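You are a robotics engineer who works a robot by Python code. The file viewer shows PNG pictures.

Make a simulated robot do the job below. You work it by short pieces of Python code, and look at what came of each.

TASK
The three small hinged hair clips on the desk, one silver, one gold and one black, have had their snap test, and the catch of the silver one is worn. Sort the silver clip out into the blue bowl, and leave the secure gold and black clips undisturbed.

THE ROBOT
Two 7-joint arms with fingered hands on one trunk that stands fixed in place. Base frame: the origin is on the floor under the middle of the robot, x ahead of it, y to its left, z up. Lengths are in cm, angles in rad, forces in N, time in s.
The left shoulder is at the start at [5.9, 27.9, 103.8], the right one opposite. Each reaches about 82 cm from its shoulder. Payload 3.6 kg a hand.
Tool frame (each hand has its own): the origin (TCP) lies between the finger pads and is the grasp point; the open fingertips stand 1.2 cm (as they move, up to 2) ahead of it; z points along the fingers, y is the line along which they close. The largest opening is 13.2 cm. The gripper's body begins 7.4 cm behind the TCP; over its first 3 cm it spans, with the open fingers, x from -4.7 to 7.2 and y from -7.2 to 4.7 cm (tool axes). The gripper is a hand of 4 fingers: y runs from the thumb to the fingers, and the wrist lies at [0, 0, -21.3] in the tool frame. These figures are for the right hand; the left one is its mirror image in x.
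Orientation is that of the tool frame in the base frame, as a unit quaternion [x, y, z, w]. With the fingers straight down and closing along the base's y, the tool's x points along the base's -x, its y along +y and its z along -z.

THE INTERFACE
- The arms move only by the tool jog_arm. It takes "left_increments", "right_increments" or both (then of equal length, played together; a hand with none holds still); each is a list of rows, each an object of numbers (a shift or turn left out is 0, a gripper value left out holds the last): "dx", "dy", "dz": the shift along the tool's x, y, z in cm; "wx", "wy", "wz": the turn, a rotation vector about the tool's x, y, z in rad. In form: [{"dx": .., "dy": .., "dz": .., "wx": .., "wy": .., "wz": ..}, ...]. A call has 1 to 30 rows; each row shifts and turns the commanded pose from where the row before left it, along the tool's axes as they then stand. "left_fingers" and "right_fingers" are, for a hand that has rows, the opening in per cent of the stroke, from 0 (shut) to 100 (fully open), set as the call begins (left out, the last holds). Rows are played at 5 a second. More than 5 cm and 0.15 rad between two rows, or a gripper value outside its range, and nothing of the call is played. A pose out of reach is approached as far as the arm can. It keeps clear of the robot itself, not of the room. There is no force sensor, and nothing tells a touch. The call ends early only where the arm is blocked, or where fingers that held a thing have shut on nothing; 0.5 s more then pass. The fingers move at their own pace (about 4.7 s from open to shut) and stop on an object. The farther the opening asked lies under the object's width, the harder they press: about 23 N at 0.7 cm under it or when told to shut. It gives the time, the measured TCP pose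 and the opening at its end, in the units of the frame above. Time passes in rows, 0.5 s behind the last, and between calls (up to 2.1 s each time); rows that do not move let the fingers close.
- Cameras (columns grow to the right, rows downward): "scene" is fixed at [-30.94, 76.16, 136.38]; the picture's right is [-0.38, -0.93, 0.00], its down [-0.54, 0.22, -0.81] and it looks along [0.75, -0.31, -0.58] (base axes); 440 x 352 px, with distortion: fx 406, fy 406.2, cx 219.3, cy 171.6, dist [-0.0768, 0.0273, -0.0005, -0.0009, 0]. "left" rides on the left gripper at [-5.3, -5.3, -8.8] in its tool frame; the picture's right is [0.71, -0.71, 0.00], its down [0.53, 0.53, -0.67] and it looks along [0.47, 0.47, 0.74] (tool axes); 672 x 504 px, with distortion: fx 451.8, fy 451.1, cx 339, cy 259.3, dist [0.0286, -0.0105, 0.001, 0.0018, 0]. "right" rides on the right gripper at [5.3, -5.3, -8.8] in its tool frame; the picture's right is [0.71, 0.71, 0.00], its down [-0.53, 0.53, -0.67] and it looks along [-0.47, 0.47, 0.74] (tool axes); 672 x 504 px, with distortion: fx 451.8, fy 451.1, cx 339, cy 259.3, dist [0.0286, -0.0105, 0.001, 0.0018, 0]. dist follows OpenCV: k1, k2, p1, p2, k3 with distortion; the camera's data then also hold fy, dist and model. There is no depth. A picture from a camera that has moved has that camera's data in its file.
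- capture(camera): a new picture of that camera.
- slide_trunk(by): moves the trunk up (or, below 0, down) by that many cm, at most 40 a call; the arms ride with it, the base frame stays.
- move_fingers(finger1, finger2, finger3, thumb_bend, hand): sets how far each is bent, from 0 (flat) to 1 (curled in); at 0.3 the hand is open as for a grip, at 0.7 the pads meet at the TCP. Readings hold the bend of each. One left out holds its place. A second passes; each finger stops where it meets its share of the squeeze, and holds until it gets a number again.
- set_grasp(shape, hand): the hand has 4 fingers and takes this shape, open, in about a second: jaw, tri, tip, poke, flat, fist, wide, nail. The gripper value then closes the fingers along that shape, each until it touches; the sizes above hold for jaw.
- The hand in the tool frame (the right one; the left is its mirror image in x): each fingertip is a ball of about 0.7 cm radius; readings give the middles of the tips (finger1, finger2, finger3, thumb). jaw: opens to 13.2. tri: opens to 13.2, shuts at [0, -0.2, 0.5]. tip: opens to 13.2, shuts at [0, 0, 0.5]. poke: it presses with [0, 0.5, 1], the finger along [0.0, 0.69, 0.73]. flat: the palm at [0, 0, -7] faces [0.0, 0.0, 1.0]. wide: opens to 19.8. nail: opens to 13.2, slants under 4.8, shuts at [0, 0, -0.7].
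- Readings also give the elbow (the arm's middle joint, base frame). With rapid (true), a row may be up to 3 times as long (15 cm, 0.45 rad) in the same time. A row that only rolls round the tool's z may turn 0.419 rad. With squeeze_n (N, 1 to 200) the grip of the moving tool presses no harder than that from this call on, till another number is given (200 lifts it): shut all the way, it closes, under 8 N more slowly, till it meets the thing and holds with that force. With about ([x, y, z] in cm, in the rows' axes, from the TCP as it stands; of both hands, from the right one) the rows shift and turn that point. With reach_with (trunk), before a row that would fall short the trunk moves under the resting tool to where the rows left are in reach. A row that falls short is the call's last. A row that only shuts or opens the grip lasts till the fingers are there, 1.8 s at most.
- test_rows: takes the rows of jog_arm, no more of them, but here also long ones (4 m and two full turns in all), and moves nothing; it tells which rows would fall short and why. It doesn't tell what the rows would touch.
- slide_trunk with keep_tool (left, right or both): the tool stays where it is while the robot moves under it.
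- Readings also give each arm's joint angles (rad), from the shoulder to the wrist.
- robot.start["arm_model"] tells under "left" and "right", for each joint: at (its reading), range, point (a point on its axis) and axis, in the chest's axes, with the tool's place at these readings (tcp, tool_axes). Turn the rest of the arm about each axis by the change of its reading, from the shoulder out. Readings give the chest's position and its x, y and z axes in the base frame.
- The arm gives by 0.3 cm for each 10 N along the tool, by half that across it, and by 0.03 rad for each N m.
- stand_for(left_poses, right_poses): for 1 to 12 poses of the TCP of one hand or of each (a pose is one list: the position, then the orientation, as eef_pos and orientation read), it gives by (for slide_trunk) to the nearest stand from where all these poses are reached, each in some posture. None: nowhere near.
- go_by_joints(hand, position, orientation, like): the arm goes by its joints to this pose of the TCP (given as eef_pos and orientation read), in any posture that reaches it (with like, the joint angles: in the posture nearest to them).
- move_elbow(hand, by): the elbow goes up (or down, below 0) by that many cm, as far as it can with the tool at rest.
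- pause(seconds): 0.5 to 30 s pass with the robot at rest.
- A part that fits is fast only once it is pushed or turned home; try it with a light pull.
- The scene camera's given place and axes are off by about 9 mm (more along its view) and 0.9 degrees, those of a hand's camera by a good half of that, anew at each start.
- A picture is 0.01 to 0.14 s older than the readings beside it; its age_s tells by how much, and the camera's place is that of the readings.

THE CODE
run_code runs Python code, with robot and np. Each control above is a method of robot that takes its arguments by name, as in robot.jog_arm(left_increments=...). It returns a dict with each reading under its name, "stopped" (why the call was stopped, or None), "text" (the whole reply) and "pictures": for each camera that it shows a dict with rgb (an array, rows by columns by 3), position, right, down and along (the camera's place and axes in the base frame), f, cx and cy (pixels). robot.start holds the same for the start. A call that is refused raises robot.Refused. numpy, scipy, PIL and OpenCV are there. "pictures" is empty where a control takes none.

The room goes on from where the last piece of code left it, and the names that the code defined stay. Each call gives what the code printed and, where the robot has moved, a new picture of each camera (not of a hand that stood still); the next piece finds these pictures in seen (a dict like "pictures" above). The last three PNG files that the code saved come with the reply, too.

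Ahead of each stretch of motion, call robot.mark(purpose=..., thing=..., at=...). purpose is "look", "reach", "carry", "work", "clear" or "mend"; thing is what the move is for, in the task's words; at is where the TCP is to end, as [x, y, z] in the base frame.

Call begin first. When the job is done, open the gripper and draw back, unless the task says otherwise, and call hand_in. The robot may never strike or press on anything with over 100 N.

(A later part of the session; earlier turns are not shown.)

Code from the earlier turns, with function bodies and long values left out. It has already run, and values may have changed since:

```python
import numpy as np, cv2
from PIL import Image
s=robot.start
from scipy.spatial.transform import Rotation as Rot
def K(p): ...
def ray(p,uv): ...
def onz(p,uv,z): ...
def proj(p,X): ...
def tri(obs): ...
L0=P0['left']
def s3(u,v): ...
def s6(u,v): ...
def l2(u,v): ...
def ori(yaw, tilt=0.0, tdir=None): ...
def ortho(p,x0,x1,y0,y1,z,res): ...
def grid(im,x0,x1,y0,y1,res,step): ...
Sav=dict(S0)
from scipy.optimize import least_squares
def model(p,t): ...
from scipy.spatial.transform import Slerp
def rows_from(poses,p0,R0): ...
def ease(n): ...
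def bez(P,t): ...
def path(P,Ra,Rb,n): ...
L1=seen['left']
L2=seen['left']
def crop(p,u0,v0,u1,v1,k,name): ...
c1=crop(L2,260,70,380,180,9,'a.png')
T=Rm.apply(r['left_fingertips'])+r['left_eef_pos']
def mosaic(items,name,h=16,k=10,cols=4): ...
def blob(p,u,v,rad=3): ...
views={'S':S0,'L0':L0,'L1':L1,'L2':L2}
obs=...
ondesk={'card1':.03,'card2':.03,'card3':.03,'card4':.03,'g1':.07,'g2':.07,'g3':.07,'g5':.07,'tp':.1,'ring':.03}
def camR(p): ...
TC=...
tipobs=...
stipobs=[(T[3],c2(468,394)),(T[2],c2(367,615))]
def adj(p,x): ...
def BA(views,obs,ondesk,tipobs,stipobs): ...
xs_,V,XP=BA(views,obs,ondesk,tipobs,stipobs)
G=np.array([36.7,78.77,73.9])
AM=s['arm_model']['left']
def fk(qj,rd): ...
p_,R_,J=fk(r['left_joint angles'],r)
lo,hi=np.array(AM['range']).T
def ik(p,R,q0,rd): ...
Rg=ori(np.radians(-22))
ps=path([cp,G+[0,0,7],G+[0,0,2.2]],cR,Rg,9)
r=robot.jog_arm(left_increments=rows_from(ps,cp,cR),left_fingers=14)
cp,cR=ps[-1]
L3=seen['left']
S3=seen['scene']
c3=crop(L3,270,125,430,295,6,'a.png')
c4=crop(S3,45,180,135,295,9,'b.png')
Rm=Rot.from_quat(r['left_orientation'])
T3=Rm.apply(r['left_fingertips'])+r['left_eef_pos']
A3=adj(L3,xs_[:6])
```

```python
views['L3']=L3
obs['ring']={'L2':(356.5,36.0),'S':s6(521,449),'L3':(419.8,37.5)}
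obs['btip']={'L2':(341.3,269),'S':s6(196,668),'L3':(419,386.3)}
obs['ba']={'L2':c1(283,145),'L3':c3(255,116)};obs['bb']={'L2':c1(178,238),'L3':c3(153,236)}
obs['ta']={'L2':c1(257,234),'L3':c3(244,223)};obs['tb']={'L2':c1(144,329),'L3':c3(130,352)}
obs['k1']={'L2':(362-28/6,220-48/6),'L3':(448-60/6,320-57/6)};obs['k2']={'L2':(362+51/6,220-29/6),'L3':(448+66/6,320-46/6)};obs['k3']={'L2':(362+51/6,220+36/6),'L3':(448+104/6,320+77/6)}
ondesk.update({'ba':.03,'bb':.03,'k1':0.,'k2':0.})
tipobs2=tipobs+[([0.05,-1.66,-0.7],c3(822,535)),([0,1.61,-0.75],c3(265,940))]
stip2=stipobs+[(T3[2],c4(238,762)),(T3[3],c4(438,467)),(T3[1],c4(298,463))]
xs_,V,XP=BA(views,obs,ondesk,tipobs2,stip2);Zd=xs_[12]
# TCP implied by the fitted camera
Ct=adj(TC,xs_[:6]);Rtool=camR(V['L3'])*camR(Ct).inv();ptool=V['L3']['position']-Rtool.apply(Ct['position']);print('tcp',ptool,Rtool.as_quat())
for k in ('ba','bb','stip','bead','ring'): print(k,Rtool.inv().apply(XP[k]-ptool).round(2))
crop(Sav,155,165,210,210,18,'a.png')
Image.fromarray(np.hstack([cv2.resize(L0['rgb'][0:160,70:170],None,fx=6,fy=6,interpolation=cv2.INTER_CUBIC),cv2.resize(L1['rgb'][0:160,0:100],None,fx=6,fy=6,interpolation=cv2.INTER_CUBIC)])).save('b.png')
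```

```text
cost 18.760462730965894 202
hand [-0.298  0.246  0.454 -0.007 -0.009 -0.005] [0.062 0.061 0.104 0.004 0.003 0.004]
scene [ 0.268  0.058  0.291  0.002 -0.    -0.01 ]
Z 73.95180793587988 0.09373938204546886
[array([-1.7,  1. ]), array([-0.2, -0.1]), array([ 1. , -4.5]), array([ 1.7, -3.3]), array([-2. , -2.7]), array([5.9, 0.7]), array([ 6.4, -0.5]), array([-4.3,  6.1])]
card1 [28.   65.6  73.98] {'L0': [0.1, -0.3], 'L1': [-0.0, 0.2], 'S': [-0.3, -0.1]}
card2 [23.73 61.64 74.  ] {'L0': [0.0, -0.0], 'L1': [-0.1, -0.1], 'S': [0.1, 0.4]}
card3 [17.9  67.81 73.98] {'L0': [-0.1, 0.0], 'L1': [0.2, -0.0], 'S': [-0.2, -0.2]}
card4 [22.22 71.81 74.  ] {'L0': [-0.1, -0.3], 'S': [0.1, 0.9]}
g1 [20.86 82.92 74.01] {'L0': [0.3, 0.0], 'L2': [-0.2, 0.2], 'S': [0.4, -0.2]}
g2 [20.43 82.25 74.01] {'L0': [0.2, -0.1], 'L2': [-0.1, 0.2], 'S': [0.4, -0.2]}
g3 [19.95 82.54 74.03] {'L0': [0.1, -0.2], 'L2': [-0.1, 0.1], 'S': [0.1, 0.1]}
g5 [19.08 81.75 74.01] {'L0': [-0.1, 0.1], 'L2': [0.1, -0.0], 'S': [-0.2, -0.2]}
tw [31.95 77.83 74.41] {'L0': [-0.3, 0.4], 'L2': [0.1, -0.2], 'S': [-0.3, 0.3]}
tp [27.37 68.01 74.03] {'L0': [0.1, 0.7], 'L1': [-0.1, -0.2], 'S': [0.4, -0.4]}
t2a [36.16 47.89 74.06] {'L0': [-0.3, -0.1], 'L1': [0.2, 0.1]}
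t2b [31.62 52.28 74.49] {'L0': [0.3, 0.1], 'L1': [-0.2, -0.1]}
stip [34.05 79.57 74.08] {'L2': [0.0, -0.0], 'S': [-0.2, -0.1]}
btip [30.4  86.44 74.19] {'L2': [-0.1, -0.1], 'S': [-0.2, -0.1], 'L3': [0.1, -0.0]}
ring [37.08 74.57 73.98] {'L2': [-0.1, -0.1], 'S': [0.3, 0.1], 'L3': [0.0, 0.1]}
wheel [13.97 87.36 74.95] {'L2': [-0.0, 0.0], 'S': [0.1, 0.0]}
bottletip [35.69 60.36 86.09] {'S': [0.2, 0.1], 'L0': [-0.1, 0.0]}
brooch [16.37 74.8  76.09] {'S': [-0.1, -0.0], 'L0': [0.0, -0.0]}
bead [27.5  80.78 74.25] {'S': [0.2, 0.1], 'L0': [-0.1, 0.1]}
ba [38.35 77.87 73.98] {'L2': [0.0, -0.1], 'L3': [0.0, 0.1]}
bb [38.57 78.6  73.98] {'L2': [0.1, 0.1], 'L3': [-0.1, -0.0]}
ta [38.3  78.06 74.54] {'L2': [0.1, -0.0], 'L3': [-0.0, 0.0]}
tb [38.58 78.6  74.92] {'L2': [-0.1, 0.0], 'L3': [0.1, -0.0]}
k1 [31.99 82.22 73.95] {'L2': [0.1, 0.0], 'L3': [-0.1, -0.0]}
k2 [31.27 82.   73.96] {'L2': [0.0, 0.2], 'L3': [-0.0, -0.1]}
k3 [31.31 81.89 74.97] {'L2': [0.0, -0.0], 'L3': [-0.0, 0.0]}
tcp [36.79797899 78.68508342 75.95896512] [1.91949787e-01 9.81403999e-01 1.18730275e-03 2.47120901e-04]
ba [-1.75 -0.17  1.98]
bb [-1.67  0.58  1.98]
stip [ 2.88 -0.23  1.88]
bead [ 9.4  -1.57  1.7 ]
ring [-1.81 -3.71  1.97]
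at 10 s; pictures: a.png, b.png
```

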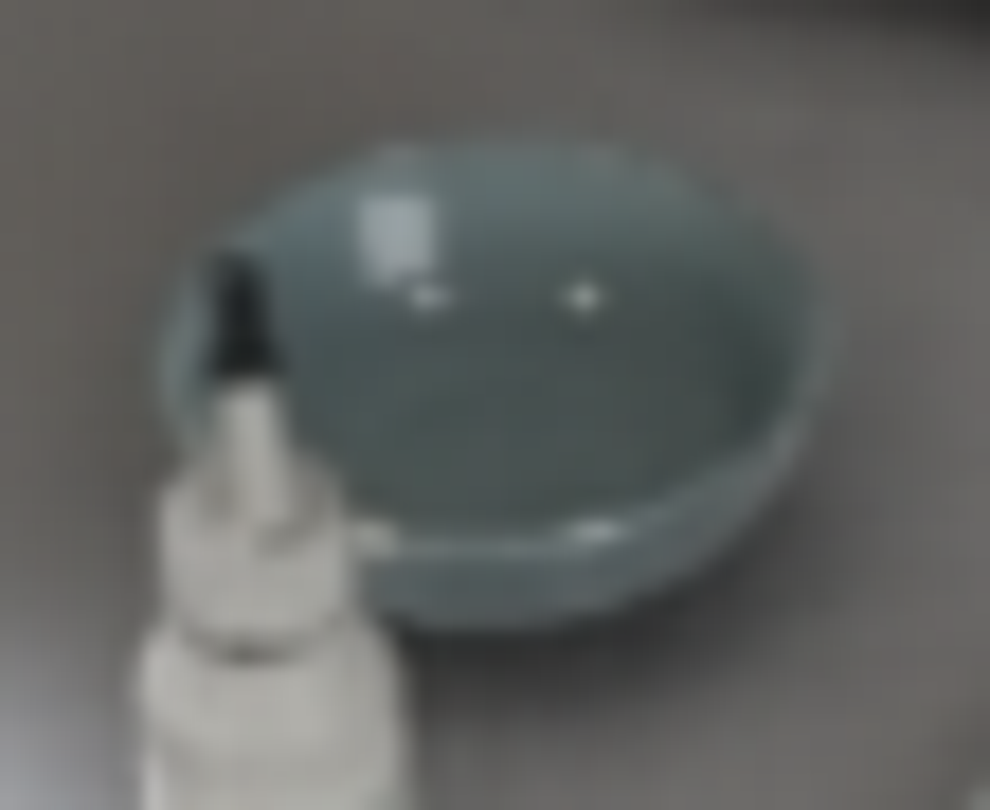

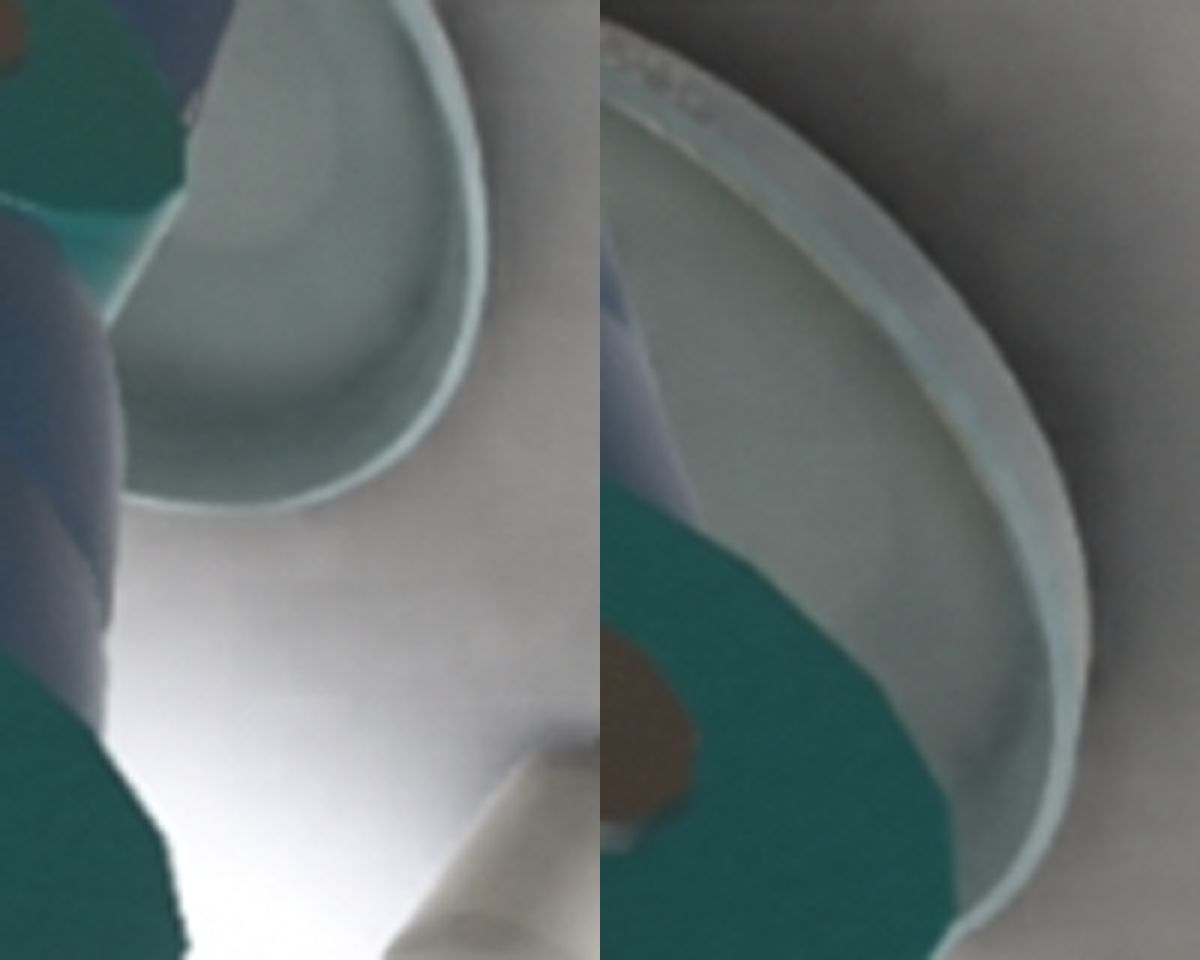

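```python
rows=[{'dy':0.04,'dz':0.7},{'dz':0.7},{'dz':0.45},{'dz':0.2}]
r=robot.jog_arm(left_increments=rows);print(r['stopped'],r['left_eef_pos'],r['left_orientation'],r['left_opening'],r['left_fingertips'])
cp=cp+cR.apply([0,.04,2.05])
r=robot.jog_arm(left_increments=[{'dz':0.0}],left_fingers=0,squeeze_n=5);print(r['text'])
```

```text
None [36.71, 78.72, 74.27] [0.191, 0.982, 0.001, -0.001] 1.82 [[-9.58, -0.02, -0.93], [0.0, 1.61, -0.75], [9.65, -0.01, -0.94], [0.05, -1.66, -0.7]]
time: 13.4
left_eef_pos: [36.71, 78.73, 74.31]
left_orientation: [0.191, 0.982, 0.001, -0.001]
left_opening: 0.24
left_shape: nail
left_bend: [0.11, 0.73, 0.11, 0.9]
left_fingertips: [[-9.07, -0.05, -0.51], [-0.02, 0.82, -0.58], [9.04, -0.03, -0.51], [-0.05, -0.73, -0.71]]
left_joint angles: [0.831, 1.653, -0.667, 0.682, -1.443, 1.609, -2.656]
left_elbow: [16.31, 57.8, 94.01]
right_eef_pos: [41.69, 3.5, 86.85]
right_orientation: [0.0, 1.0, 0.0, -0.002]
right_opening: 13.16
right_shape: jaw
right_bend: [0.3, 0.3, 0.3, 0.3]
right_fingertips: [[7.19, 0.02, 0.54], [-0.01, 7.24, 0.59], [-7.23, 0.0, 0.51], [0.04, -7.32, 0.46]]
right_joint angles: [1.854, 0.307, -0.84, 1.496, 1.613, -2.012, 0.024]
right_elbow: [39.6, -22.54, 95.99]
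left joints allow a turn about the tool's z of: [0.349, -5.585]
trunk travel left (down, up): [-18.5, 49.0]
chest position: [4.37, -0.01, 90.86]
chest axes: [[0.9787, 0.0, -0.2053], [0.0, 1.0, 0.0], [0.2053, 0.0, 0.9787]]
at 13 s; pictures: scene, left
```

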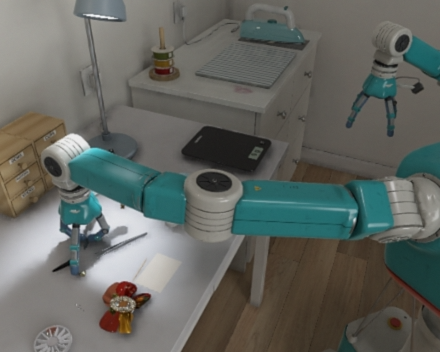

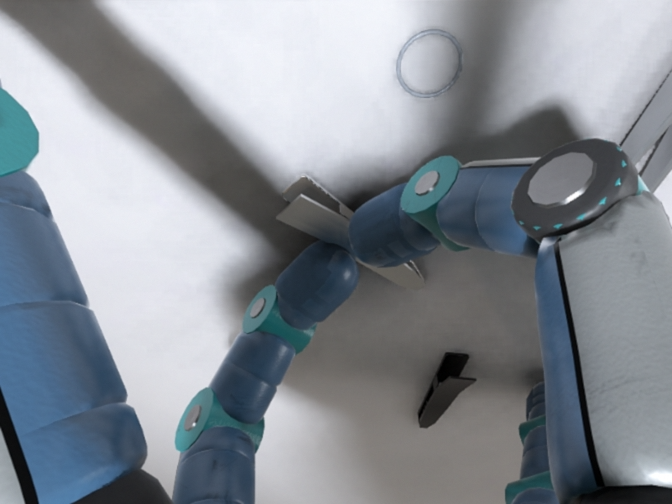

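```python
L4=seen['left'];S4=seen['scene'];r4=r
c5=crop(L4,260,160,440,330,6,'a.png')
crop(S4,45,180,135,295,9,'b.png')
A4=adj(L4,xs_[:6])
for n in ['ring','btip','ba','bb','tb','stip','k1','k2','k3']:
    uv=proj(A4,XP[n])[0];print(n,uv.round(1),((uv-[260,160]+.5)*6-.5).round(), (proj(adj(L3,xs_[:6]),XP[n])[0]-proj(V['L3'],XP[n])[0]).round(1))
print(L4['position']-L3['position'])
mosaic([(n,L4,proj(A4,XP[n])[0]) for n in ['ring','btip','k1','k3','ba','stip']],'c.png',h=40,k=5,cols=3)
```

```text
ring [426.9  67.1] [1004. -555.] [-0.9  1.3]
btip [422.1 428.3] [ 975. 1612.] [-0.4 -0.3]
ba [303.9 181.9] [266. 134.] [-0.3  0.7]
bb [284.9 202.9] [152. 260.] [-0.2  0.6]
tb [280.1 227.4] [123. 407.] [-0.2  0.5]
stip [430.8 285.3] [1028.  755.] [-0.6  0.2]
k1 [443.5 353.1] [1103. 1161.] [-0.6 -0.1]
k2 [466.4 354.9] [1241. 1172.] [-0.7 -0.1]
k3 [474.  380.1] [1286. 1323.] [-0.7 -0.2]
[-0.08  0.05 -1.83]
at 13 s; pictures: a.png, b.png, c.png
```

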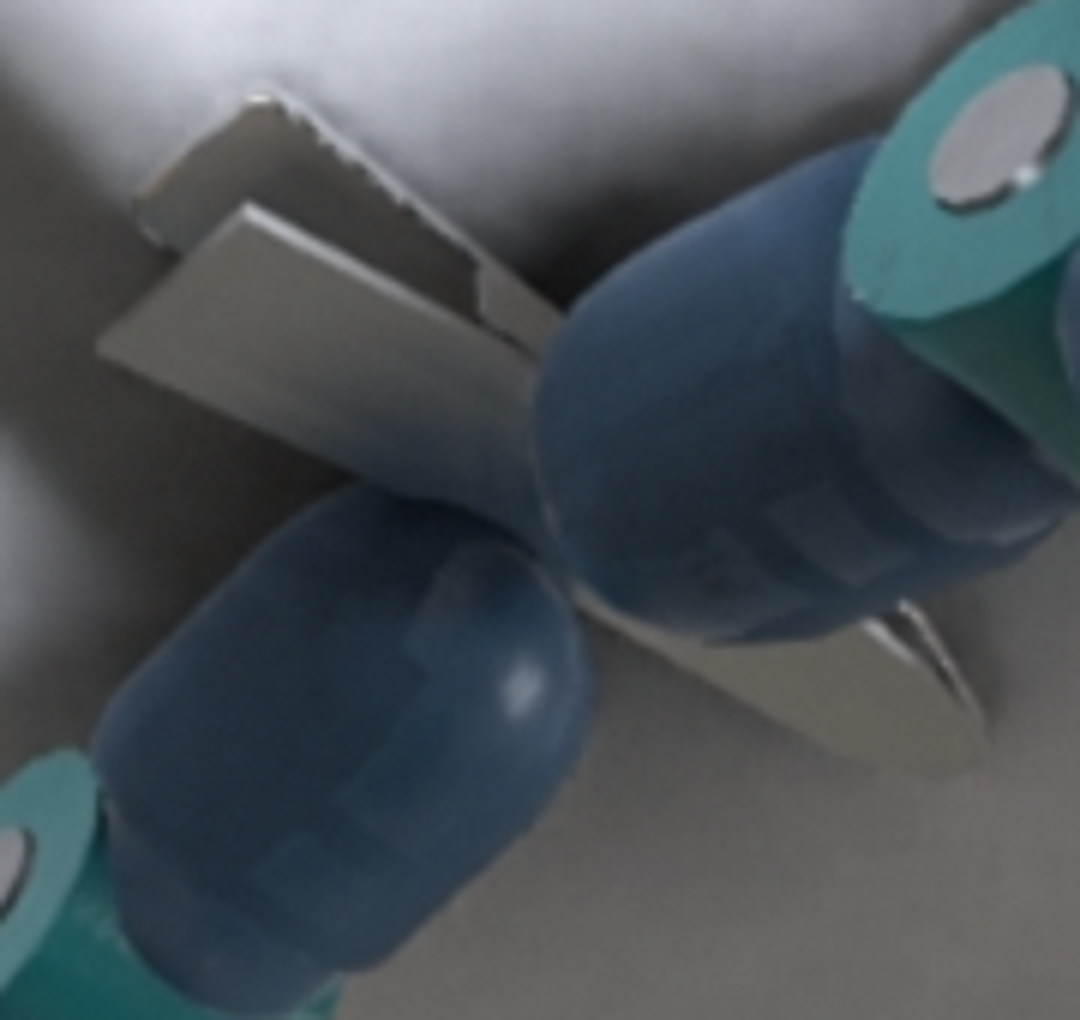

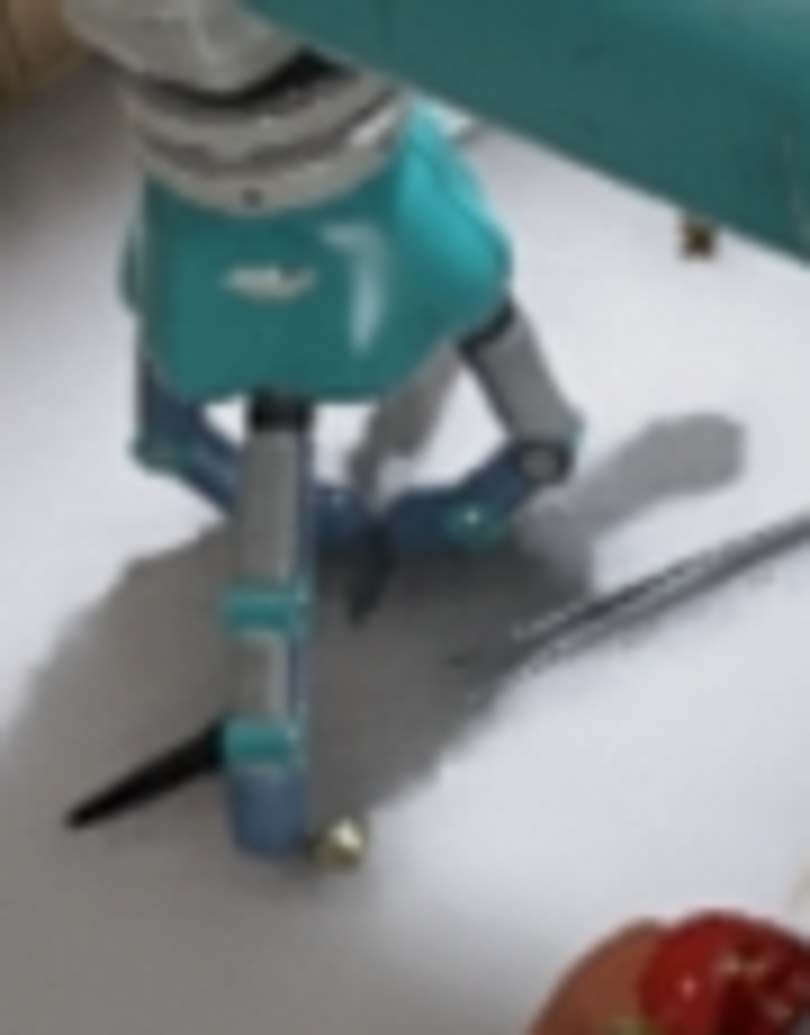

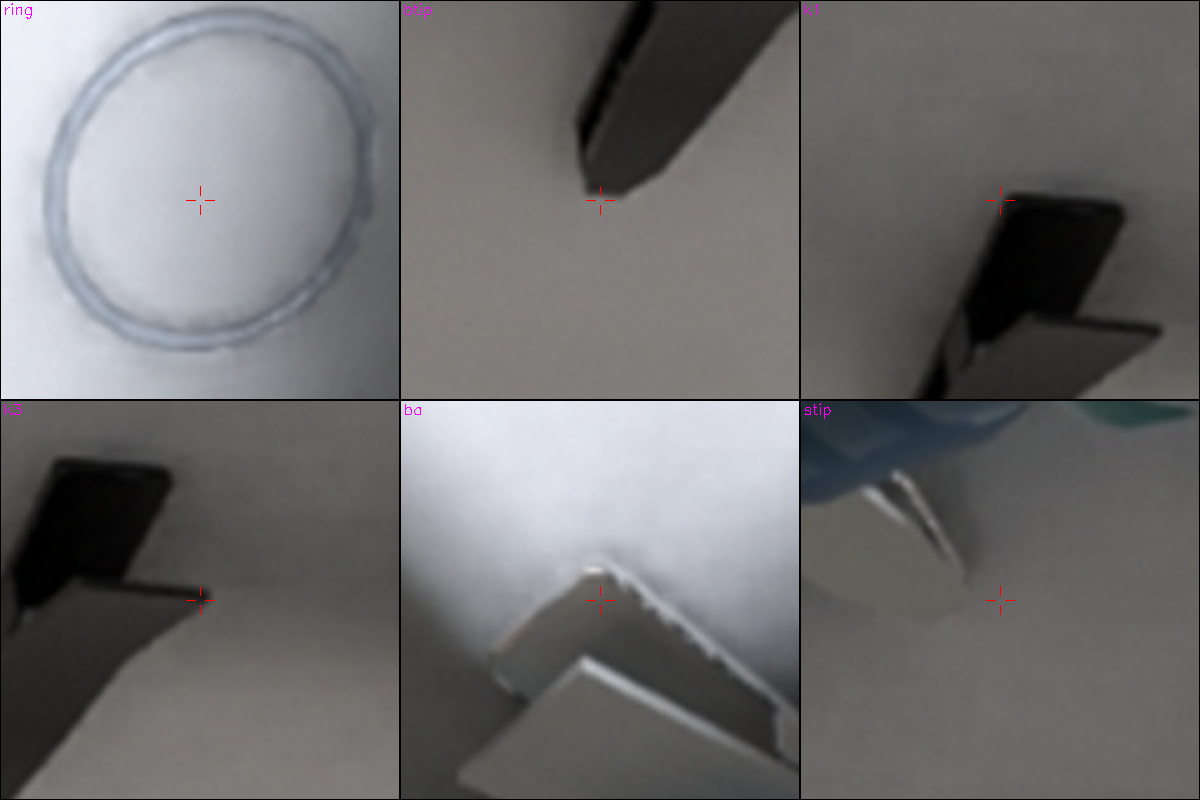

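```python
rim=[('S',(155+(u+.5)/18-.5,165+(v+.5)/18-.5)) for u,v in [(165,350),(300,180),(400,148),(520,138),(680,178),(790,250),(828,330),(785,445),(700,500),(590,535),(480,545),(370,535)]]
rim+=[('L0',(70+(u+.5)/6-.5,(v+.5)/6-.5)) for u,v in [(412,5),(458,120),(478,240),(462,350),(405,445),(310,497),(220,509),(140,500)]]
rim+=[('L1',((u-600+.5)/6-.5,(v+.5)/6-.5)) for u,v in [(620,100),(780,205),(900,330),(1000,480),(1060,660),(1055,800),(1010,890)]]
def f(x): return [np.linalg.norm(onz(V[v],uv,x[2])[:2]-x[:2])-x[3] for v,uv in rim]
b=least_squares(f,[45,55,77,4.7]);print('bowl',b.x,np.round(b.fun,2));BW=b.x
robot.mark(purpose='carry',thing='silver hair clip',at=[round(BW[0],1),round(BW[1],1),75.3])
r=robot.jog_arm(left_increments=[{'dz':-0.8}]*5);print(r['text']);cp=cp+[0,0,4.0]
```

```text
bowl [44.99253931 54.80454872 77.0375883   4.49290855] [-0.12  0.11  0.12  0.09 -0.16 -0.1   0.    0.15  0.1   0.04 -0.02 -0.03
  0.01 -0.02 -0.02 -0.01  0.01 -0.02 -0.03 -0.03 -0.12  0.01  0.01  0.02
  0.    0.01  0.01]
time: 14.8
left_eef_pos: [36.83, 78.87, 78.23]
left_orientation: [0.191, 0.982, 0.001, -0.001]
left_opening: 0.02
left_shape: nail
left_bend: [0.24, 0.74, 0.24, 0.64]
left_fingertips: [[-7.93, 0.05, 0.19], [0.01, 0.76, -0.53], [7.86, 0.03, 0.13], [-0.06, -0.69, -0.65]]
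left_joint angles: [0.979, 1.662, -0.677, 0.625, -1.534, 1.712, -2.686]
left_elbow: [17.45, 57.51, 95.61]
right_eef_pos: [41.7, 3.51, 86.84]
right_orientation: [0.0, 1.0, 0.0, -0.002]
right_opening: 13.16
right_shape: jaw
right_bend: [0.3, 0.3, 0.3, 0.3]
right_fingertips: [[7.19, 0.02, 0.54], [-0.01, 7.24, 0.59], [-7.23, 0.0, 0.51], [0.04, -7.32, 0.46]]
right_joint angles: [1.854, 0.307, -0.84, 1.496, 1.613, -2.012, 0.024]
right_elbow: [39.6, -22.54, 95.99]
left joints allow a turn about the tool's z of: [0.175, -5.585]
trunk travel left (down, up): [-18.5, 49.0]
chest position: [4.38, -0.01, 90.85]
chest axes: [[0.9787, 0.0, -0.2055], [0.0, 1.0, 0.0], [0.2055, 0.0, 0.9787]]
at 15 s; pictures: scene, left
```

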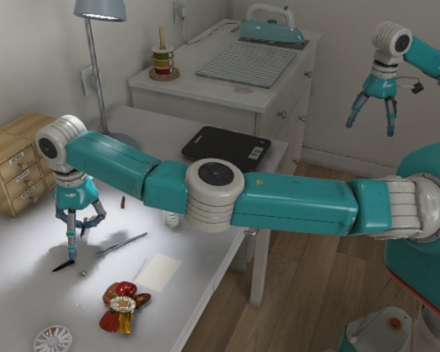

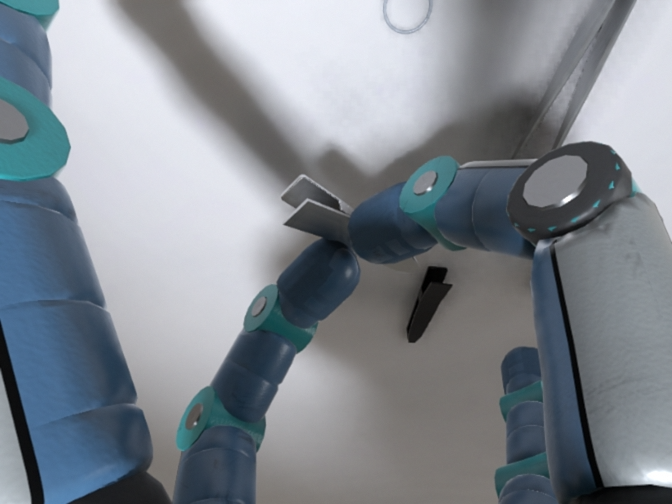

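```python
L5=seen['left'];S5=seen['scene'];r5=r
crop(L5,260,140,460,330,6,'a.png')
crop(S5,45,180,135,295,9,'b.png')
cp=np.array([36.80,78.82,78.15])
Rb=ori(np.radians(-72))
HB=np.array([BW[0]+.1,BW[1]-.4,80.0])
def carry_path(n):
    out=[];sl=Slerp([0,1],Rot.concatenate([cR,Rb]))
    for t in ease(n):
        out.append((bez([cp,[39.5,75.5,82],[47.5,68,82],HB],t),sl(1-(1-t)**1.6)))
    return out
ps=carry_path(18);rows=rows_from(ps,cp,cR)
print(robot.test_rows(left_increments=rows)['text'])
qq=np.array(r['left_joint angles']);BT=XP['bottletip']
for p,R in ps:
    qq,e=ik(p,R,qq,r);_,_,J=fk(qq,r)
    parts=R.apply([[-9.6,0,-.9],[9.6,0,-.9],[0,-5.5,-3],[0,5.5,-3],[-5.3,-5.3,-8.8],[0,0,-9]])+p
    fa=min(np.linalg.norm(J[3]+(J[5]-J[3])*t-BT) for t in np.linspace(0,1,20))
    print(p.round(1),np.linalg.norm(parts[:,:2]-BT[:2],axis=1).round(1),'forearm',round(fa,1),'elbow',J[3].round(),'j6,7',qq[5:].round(2),round(e,2))
```

```text
every row is in reach
left fingertips at the last pose, as now bent (base frame): [[47.4, 46.8, 79.9], [45.8, 54.6, 80.7], [42.6, 61.9, 79.9], [44.3, 54.1, 80.7]]
[36.9 78.7 78.3] [17.8 23.4 13.3 23.7 12.1 18.4] forearm 16.1 elbow [18. 58. 95.] j6,7 [ 1.71 -2.7 ] 0.0
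[37.1 78.5 78.5] [17.4 23.3 13.1 23.4 11.8 18.2] forearm 16.1 elbow [18. 58. 96.] j6,7 [ 1.72 -2.72] 0.0
[37.5 78.  78.9] [16.7 23.1 12.8 22.9 11.2 17.7] forearm 16.1 elbow [18. 58. 96.] j6,7 [ 1.73 -2.75] 0.0
[38.  77.4 79.4] [15.9 22.8 12.3 22.3 10.5 17.2] forearm 16.1 elbow [18. 57. 96.] j6,7 [ 1.74 -2.79] 0.0
[38.8 76.5 79.9] [15.1 22.3 11.7 21.5  9.7 16.4] forearm 16.0 elbow [18. 57. 96.] j6,7 [ 1.75 -2.83] 0.0
[39.7 75.4 80.4] [14.2 21.6 10.9 20.6  8.8 15.5] forearm 15.8 elbow [18. 57. 96.] j6,7 [ 1.76 -2.87] 0.0
[40.7 74.  80.8] [13.5 20.6  9.9 19.6  7.8 14.5] forearm 15.5 elbow [18. 57. 96.] j6,7 [ 1.77 -2.9 ] 0.0
[41.8 72.3 81.1] [13.  19.4  8.7 18.6  7.  13.5] forearm 15.2 elbow [18. 57. 96.] j6,7 [ 1.78 -2.92] 0.0
[42.9 70.5 81.3] [12.8 18.1  7.5 17.7  6.4 12.4] forearm 14.8 elbow [18. 57. 96.] j6,7 [ 1.79 -2.92] 0.0
[43.8 68.4 81.3] [13.  16.6  6.2 16.8  6.3 11.4] forearm 14.4 elbow [18. 57. 96.] j6,7 [ 1.79 -2.91] 0.0
[44.6 66.1 81.3] [13.5 15.   5.2 16.1  6.7 10.6] forearm 14.1 elbow [18. 57. 96.] j6,7 [ 1.78 -2.89] 0.0
[45.1 63.8 81.1] [14.4 13.4  4.6 15.5  7.6 10.1] forearm 13.9 elbow [18. 57. 96.] j6,7 [ 1.77 -2.85] 0.0
[45.4 61.5 80.9] [15.4 11.8  4.7 15.2  8.9  9.8] forearm 13.8 elbow [17. 57. 96.] j6,7 [ 1.76 -2.81] 0.0
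[45.5 59.3 80.7] [16.6 10.3  5.5 15.  10.3  9.9] forearm 13.8 elbow [17. 57. 96.] j6,7 [ 1.75 -2.76] 0.0
[45.5 57.3 80.4] [17.7  9.   6.6 15.  11.7 10.2] forearm 13.9 elbow [17. 58. 97.] j6,7 [ 1.74 -2.71] 0.0
[45.3 55.8 80.2] [18.6  8.   7.7 15.1 12.9 10.6] forearm 14.1 elbow [17. 58. 97.] j6,7 [ 1.73 -2.66] 0.0
[45.2 54.8 80.1] [19.3  7.4  8.4 15.2 13.7 11. ] forearm 14.2 elbow [17. 58. 97.] j6,7 [ 1.72 -2.63] 0.0
[45.1 54.4 80. ] [19.5  7.2  8.7 15.2 14.  11.1] forearm 14.3 elbow [17. 58. 97.] j6,7 [ 1.71 -2.62] 0.0
at 15 s; pictures: scene, a.png, b.png
```

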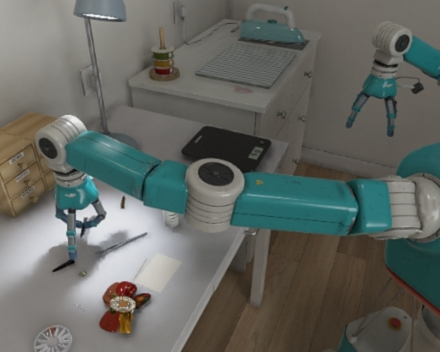

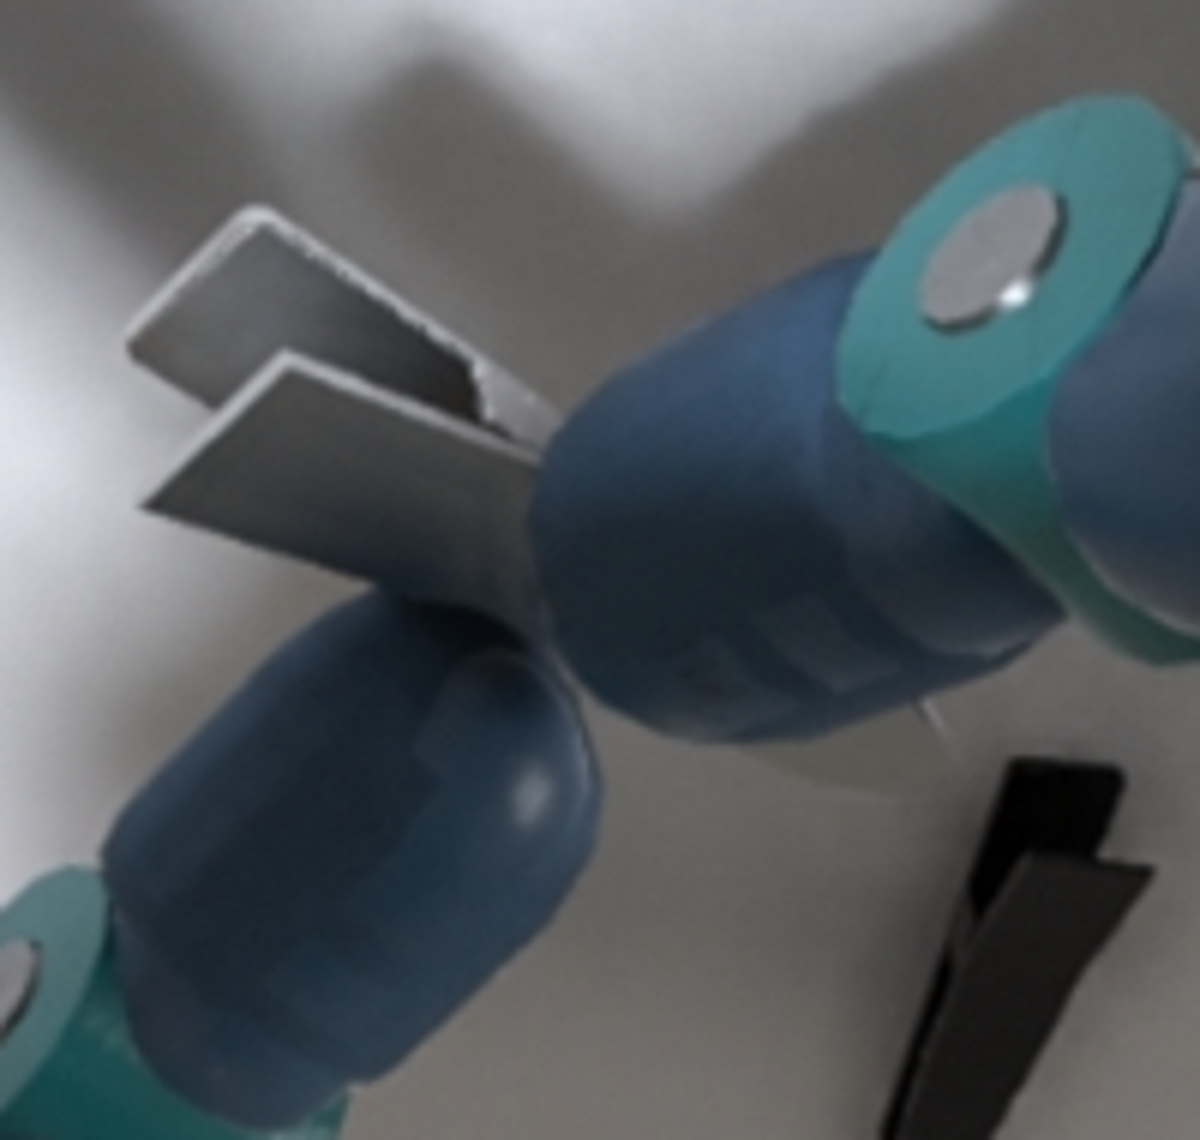

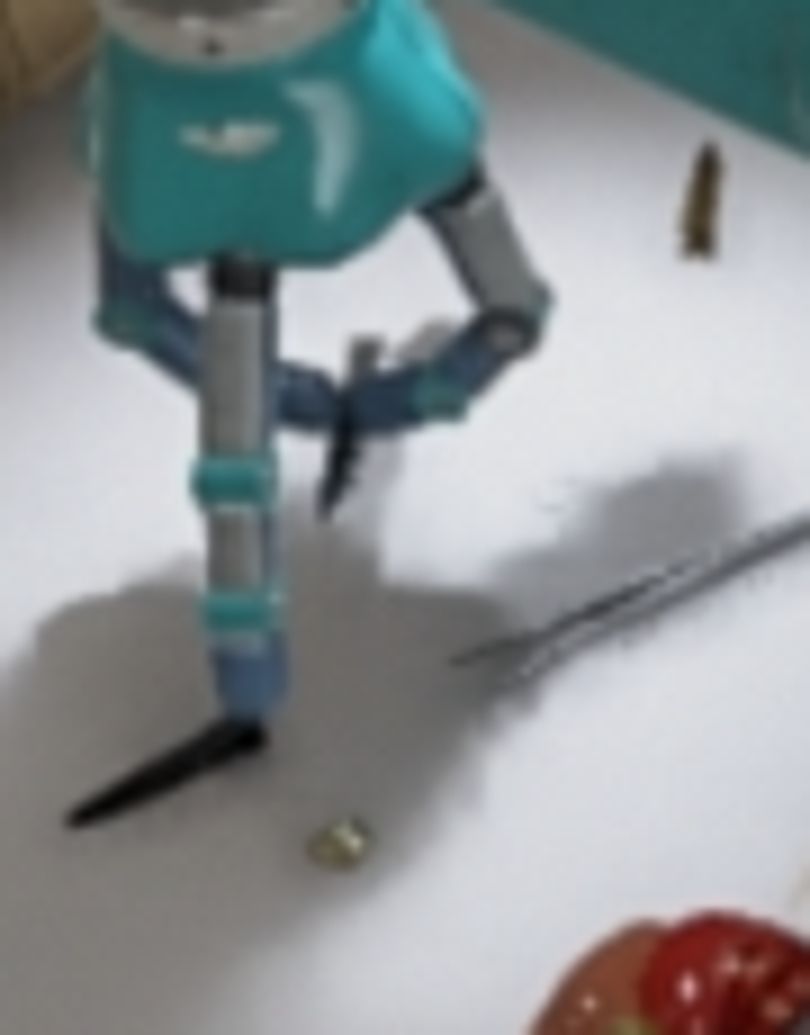

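```python
cpt=robot.capture(camera='left');print(cpt['text']);L5b=cpt['pictures']['left']
Image.fromarray(np.hstack([cv2.resize(p['rgb'][150:300,270:440],None,fx=4,fy=4,interpolation=cv2.INTER_CUBIC) for p in (L5,L5b)])).save('a.png')
def carry_path(n):
    out=[];sl=Slerp([0,1],Rot.concatenate([cR,Rb]))
    for t in ease(n):
        out.append((bez([cp,[40.5,75.5,81.5],[49,68,82],HB],t),sl(1-(1-t)**1.2)))
    return out
ps=carry_path(18);rows=rows_from(ps,cp,cR)
print(robot.test_rows(left_increments=rows)['text'])
qq=np.array(r['left_joint angles'])
for p,R in ps:
    qq,e=ik(p,R,qq,r);_,_,J=fk(qq,r)
    parts=R.apply([[-9.6,0,-.9],[9.6,0,-.9],[0,-5.5,-3],[0,5.5,-3],[-5.3,-5.3,-8.8],[0,0,-9]])+p
    print(p.round(1),np.linalg.norm(parts[:,:2]-BT[:2],axis=1).round(1),'j6,7',qq[5:].round(2),round(e,2))
```

```text
taken
every row is in reach
left fingertips at the last pose, as now bent (base frame): [[47.5, 46.8, 79.9], [45.8, 54.6, 80.7], [42.6, 61.9, 79.9], [44.4, 54.1, 80.7]]
[36.9 78.7 78.2] [17.8 23.3 13.3 23.7 12.1 18.4] j6,7 [ 1.71 -2.7 ] 0.0
[37.2 78.5 78.5] [17.5 23.2 13.1 23.4 11.9 18.2] j6,7 [ 1.72 -2.71] 0.0
[37.7 78.  78.8] [17.1 22.9 12.7 23.  11.4 17.8] j6,7 [ 1.73 -2.73] 0.0
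[38.4 77.4 79.3] [16.5 22.4 12.2 22.4 10.9 17.2] j6,7 [ 1.74 -2.76] 0.0
[39.3 76.5 79.7] [15.9 21.8 11.5 21.8 10.2 16.5] j6,7 [ 1.76 -2.79] 0.0
[40.3 75.4 80.2] [15.4 21.  10.7 21.   9.5 15.7] j6,7 [ 1.77 -2.81] 0.0
[41.5 74.  80.6] [14.9 20.   9.7 20.1  8.8 14.8] j6,7 [ 1.78 -2.83] 0.0
[42.7 72.3 80.9] [14.6 18.9  8.7 19.2  8.2 13.9] j6,7 [ 1.79 -2.84] 0.0
[43.8 70.5 81.1] [14.5 17.6  7.6 18.4  7.9 13. ] j6,7 [ 1.8  -2.84] 0.0
[44.8 68.4 81.2] [14.6 16.2  6.7 17.6  7.9 12.1] j6,7 [ 1.8  -2.83] 0.0
[45.5 66.1 81.2] [15.  14.7  5.9 16.9  8.2 11.4] j6,7 [ 1.8  -2.82] 0.0
[45.9 63.8 81. ] [15.6 13.2  5.4 16.2  8.9 10.8] j6,7 [ 1.79 -2.79] 0.0
[46.1 61.5 80.9] [16.3 11.7  5.5 15.8  9.8 10.5] j6,7 [ 1.78 -2.76] 0.0
[46.  59.3 80.6] [17.2 10.3  6.1 15.4 10.9 10.4] j6,7 [ 1.76 -2.72] 0.0
[45.8 57.3 80.4] [18.   9.   7.  15.3 12.  10.5] j6,7 [ 1.74 -2.68] 0.0
[45.5 55.8 80.2] [18.8  8.   7.8 15.2 13.  10.8] j6,7 [ 1.73 -2.65] 0.0
[45.2 54.8 80.1] [19.3  7.4  8.5 15.2 13.7 11. ] j6,7 [ 1.72 -2.63] 0.0
[45.1 54.4 80. ] [19.5  7.2  8.7 15.2 14.  11.1] j6,7 [ 1.71 -2.62] 0.0
at 15 s; pictures: scene, a.png
```

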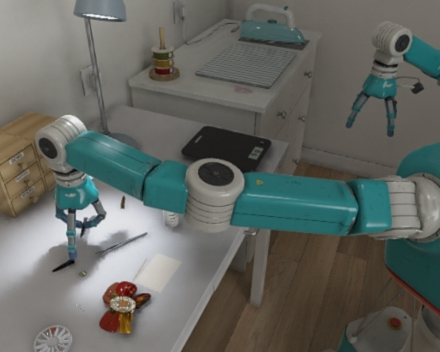

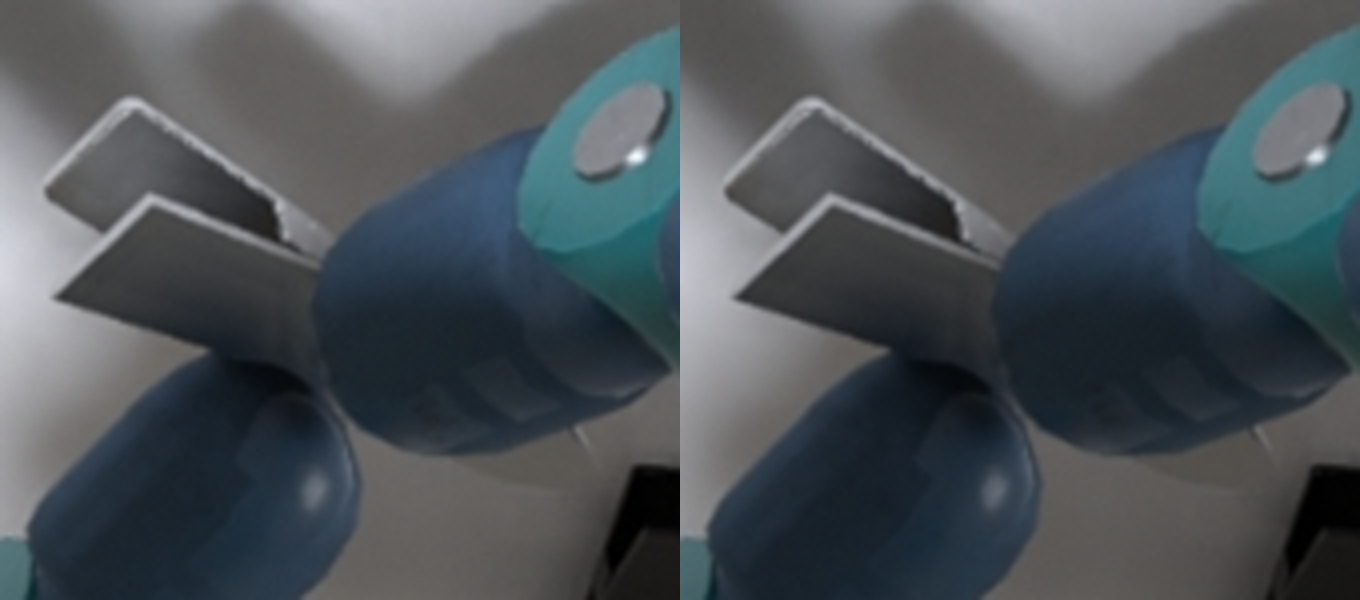

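```python
r=robot.jog_arm(left_increments=rows);print(r['text']);cp,cR=ps[-1]
```

```text
time: 18.8
left_eef_pos: [44.92, 54.35, 80.23]
left_orientation: [0.59, 0.808, 0.001, 0.0]
left_opening: 0.01
left_shape: nail
left_bend: [0.21, 0.73, 0.22, 0.64]
left_fingertips: [[-8.11, -0.01, 0.09], [-0.02, 0.91, -0.63], [8.14, -0.01, 0.22], [-0.06, -0.69, -0.65]]
left_joint angles: [0.99, 1.702, -0.592, 1.578, -1.398, 1.719, -2.615]
left_elbow: [16.51, 57.59, 96.9]
right_eef_pos: [41.7, 3.51, 86.84]
right_orientation: [0.0, 1.0, 0.0, -0.002]
right_opening: 13.16
right_shape: jaw
right_bend: [0.3, 0.3, 0.3, 0.3]
right_fingertips: [[7.19, 0.02, 0.54], [-0.01, 7.24, 0.59], [-7.23, 0.0, 0.51], [0.04, -7.32, 0.46]]
right_joint angles: [1.854, 0.307, -0.84, 1.496, 1.613, -2.012, 0.024]
right_elbow: [39.6, -22.54, 95.99]
left joints allow a turn about the tool's z of: [0.349, -5.585]
trunk travel left (down, up): [-18.5, 49.0]
chest position: [4.38, -0.0, 90.85]
chest axes: [[0.9787, 0.0, -0.2055], [0.0, 1.0, -0.0001], [0.2055, 0.0001, 0.9787]]
at 19 s; pictures: scene, left
```

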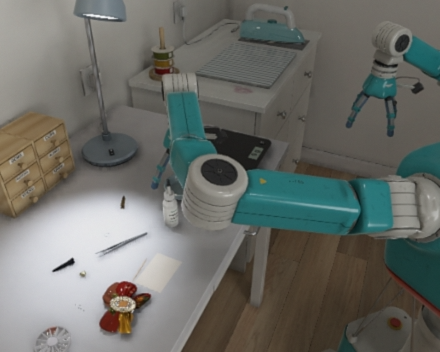

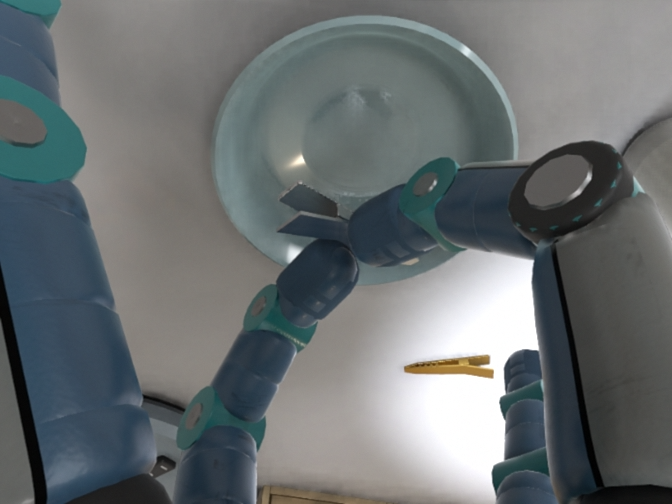

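```python
L6=seen['left'];S6=seen['scene'];r6=r
A6=adj(L6,xs_[:6])
def onx(uv,x):
    o,d=ray(Ct,uv);return o+d*(x-o[0])/d[0]
for n,uv,e in [('th dist',(426,181),(453,159)),('th kn',(555,180),(600,145)),('f2 dist',(257,305),(272,286)),('f2 mid',(194,415),(209,389))]:
    a=onx(uv,-.9);print(n,a.round(2),np.linalg.norm(onx(e,-.85)-a).round(2))
rim6=[(214,160),(232,90),(290,38),(365,19),(440,33),(495,82),(515,140),(228,217),(265,256),(380,283),(440,263)]
V['L6']=A6
rim2=rim+[('L6',uv) for uv in rim6]
def f(x): return [np.linalg.norm(onz(V[v],uv,x[2])[:2]-x[:2])-x[3] for v,uv in rim2]
b=least_squares(f,[45,55,77,4.7]);print('bowl',b.x,np.round(b.fun,2)[-11:]);BW=b.x
for z in (74.2,74.5,74.8):
    print(z,[onz(A6,uv,z).round(2)[:2]-BW[:2].round(2) for uv in [(303,146),(422,136),(360,85),(362,195)]])
Rtool=camR(A6)*camR(Ct).inv();ptool=A6['position']-Rtool.apply(Ct['position']);print('tcp',ptool,Rtool.inv().apply(BW[:3]-ptool))
crop(L6,200,5,530,305,4,'a.png')
```

```text
th dist [-0.9  -2.61 -1.53] 0.6
th kn [-0.9  -4.4  -3.48] 0.66
f2 dist [-0.9   2.43 -1.4 ] 0.57
f2 mid [-0.9   4.18 -3.55] 0.62
bowl [44.95058404 54.77591633 77.05096476  4.46499426] [-0.09 -0.02  0.01  0.03  0.07  0.03  0.01 -0.01 -0.04 -0.07 -0.09]
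74.2 [array([ 1.9 , -0.62]), array([-1.98,  0.93]), array([-0.83, -1.65]), array([0.92, 2.21])]
74.5 [array([ 1.8 , -0.75]), array([-2.  ,  0.77]), array([-0.87, -1.76]), array([0.84, 2.02])]
74.8 [array([ 1.69, -0.88]), array([-2.02,  0.61]), array([-0.92, -1.87]), array([0.76, 1.83])]
tcp [44.91818102 54.22846997 80.10232512] [0.51261445 0.19591535 3.05129335]
at 19 s; pictures: a.png
```

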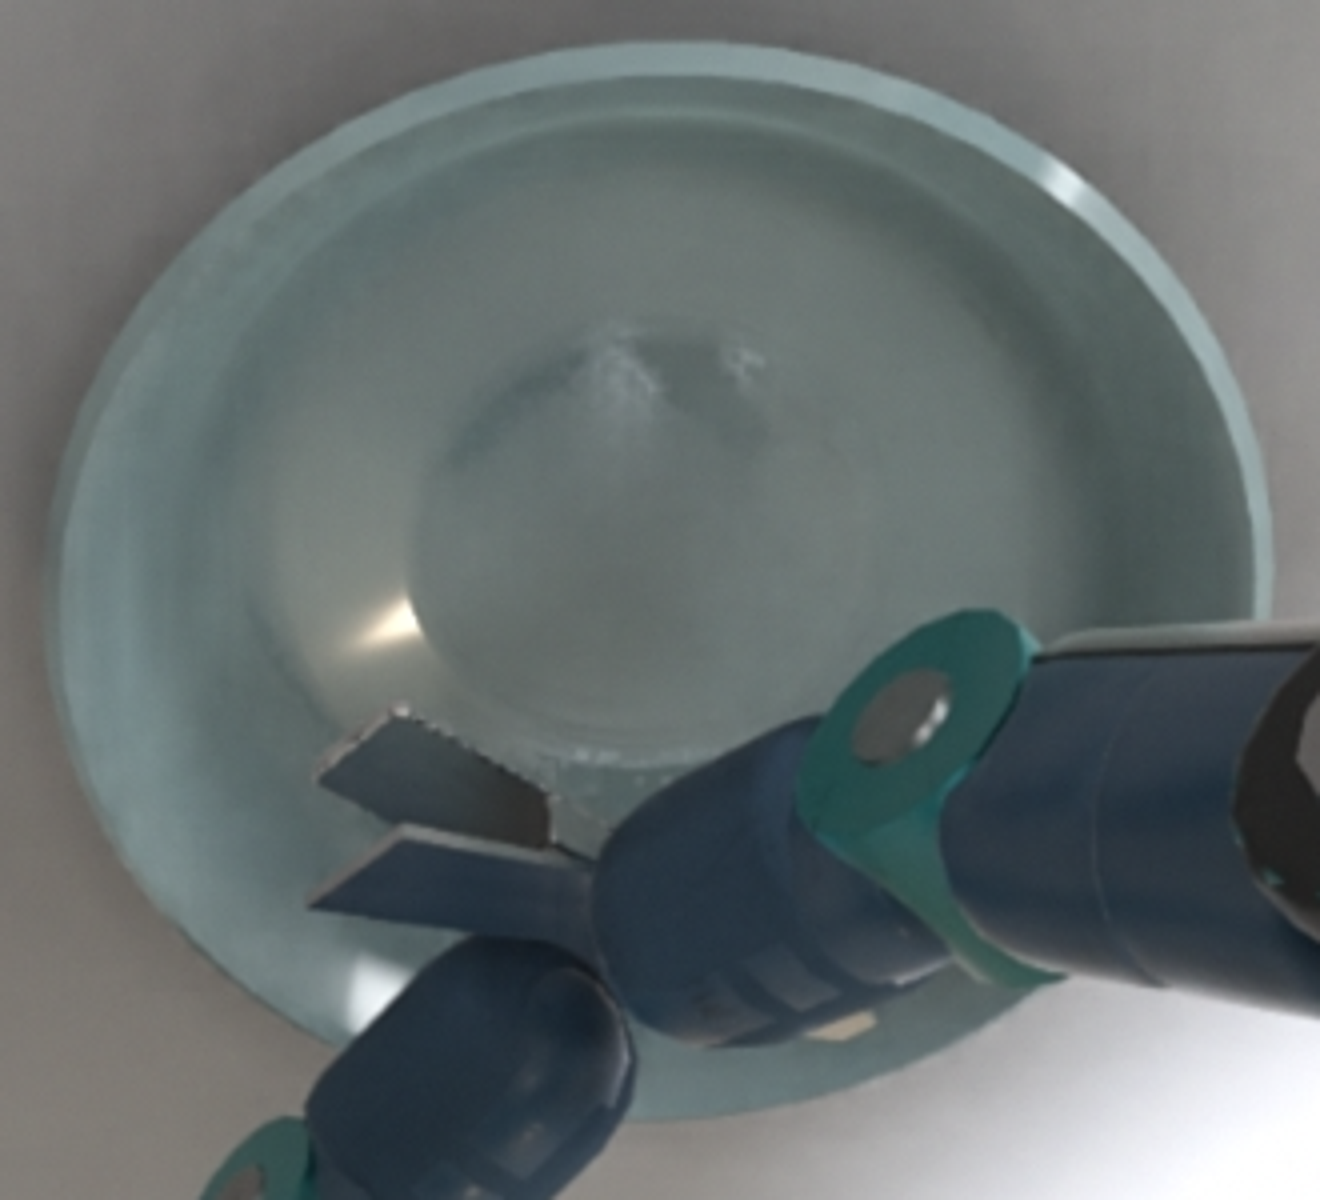

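```python
for n,uv in [('th dist 1.8',(464,153)),('th kn 1.8',(613,155)),('f2 dist 1.8',(240,321)),('f2 mid 1.8',(178,431))]: print(n,onx(uv,-.9).round(2))
for uv in [(401,203),(408,178),(428,161),(445,157),(458,168),(450,190),(432,206),(412,213)]: print(onx(uv,-.85).round(2))
def ony(uv,y):
    o,d=ray(Ct,uv);return o+d*(y-o[1])/d[1]
for y in (-.2,0,.2): print(y,ony((412,263),y).round(2),ony((422,286),y).round(2))
```

```text
th dist 1.8 [-0.9  -3.43 -1.54]
th kn 1.8 [-0.9  -5.06 -3.67]
f2 dist 1.8 [-0.9   3.07 -1.52]
f2 mid 1.8 [-0.9   4.75 -3.72]
[-0.85 -1.98 -1.54]
[-0.85 -2.23 -0.94]
[-0.85 -2.72 -0.89]
[-0.85 -3.07 -1.17]
[-0.85 -3.23 -1.74]
[-0.85 -2.98 -2.16]
[-0.85 -2.59 -2.23]
[-0.85 -2.17 -2.04]
-0.2 [ 2.   -0.2   0.31] [ 2.29 -0.2  -0.34]
0 [2.31 0.   0.71] [2.62 0.   0.02]
0.2 [2.63 0.2  1.1 ] [2.95 0.2  0.38]
at 19 s; pictures: none, as the robot has not moved
```

```python
cp=np.array([44.92,54.28,80.12])
tgt=cp+cR.apply([0.15,0.27,4.55])
robot.mark(purpose='carry',thing='silver hair clip',at=[float(x) for x in tgt.round(1)])
ps=path([cp,tgt+[0,0,2.3],tgt],cR,cR,7)
r=robot.jog_arm(left_increments=rows_from(ps,cp,cR));print(r['stopped'],r['left_eef_pos'],r['left_opening'],r['left_fingertips']);cp=tgt
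L7=robot.capture(camera='left')['pictures']['left'];Image.fromarray(L7['rgb']).save('a.png')
if r['stopped'] is None:
    robot.mark(purpose='clear',thing='silver hair clip',at=[float(x) for x in tgt.round(1)])
    r=robot.jog_arm(left_increments=[{'dz':0.0}],left_fingers=9.5);print(r['text'])
```

```text
None [45.27, 54.63, 75.73] 0.01 [[-8.04, -0.01, 0.21], [-0.02, 0.91, -0.63], [8.01, -0.08, 0.23], [-0.06, -0.69, -0.65]]
time: 22.0
left_eef_pos: [45.24, 54.66, 75.76]
left_orientation: [0.59, 0.808, 0.001, 0.0]
left_opening: 1.22
left_shape: nail
left_bend: [0.08, 0.72, 0.07, 0.6]
left_fingertips: [[-9.47, -0.01, -0.75], [-0.04, 1.15, -0.63], [9.38, -0.04, -0.73], [-0.07, -1.21, -0.76]]
left_joint angles: [0.901, 1.686, -0.62, 1.595, -1.422, 1.602, -2.62]
left_elbow: [16.46, 57.96, 95.73]
right_eef_pos: [41.69, 3.5, 86.85]
right_orientation: [0.0, 1.0, 0.0, -0.002]
right_opening: 13.16
right_shape: jaw
right_bend: [0.3, 0.3, 0.3, 0.3]
right_fingertips: [[7.19, 0.02, 0.54], [-0.01, 7.24, 0.59], [-7.23, 0.0, 0.51], [0.04, -7.32, 0.46]]
right_joint angles: [1.854, 0.307, -0.84, 1.496, 1.613, -2.012, 0.024]
right_elbow: [39.6, -22.54, 95.99]
left joints allow a turn about the tool's z of: [0.349, -5.585]
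trunk travel left (down, up): [-18.5, 49.0]
chest position: [4.37, -0.01, 90.86]
chest axes: [[0.9787, 0.0, -0.2053], [0.0, 1.0, 0.0001], [0.2053, -0.0001, 0.9787]]
at 22 s; pictures: scene, left, a.png
```

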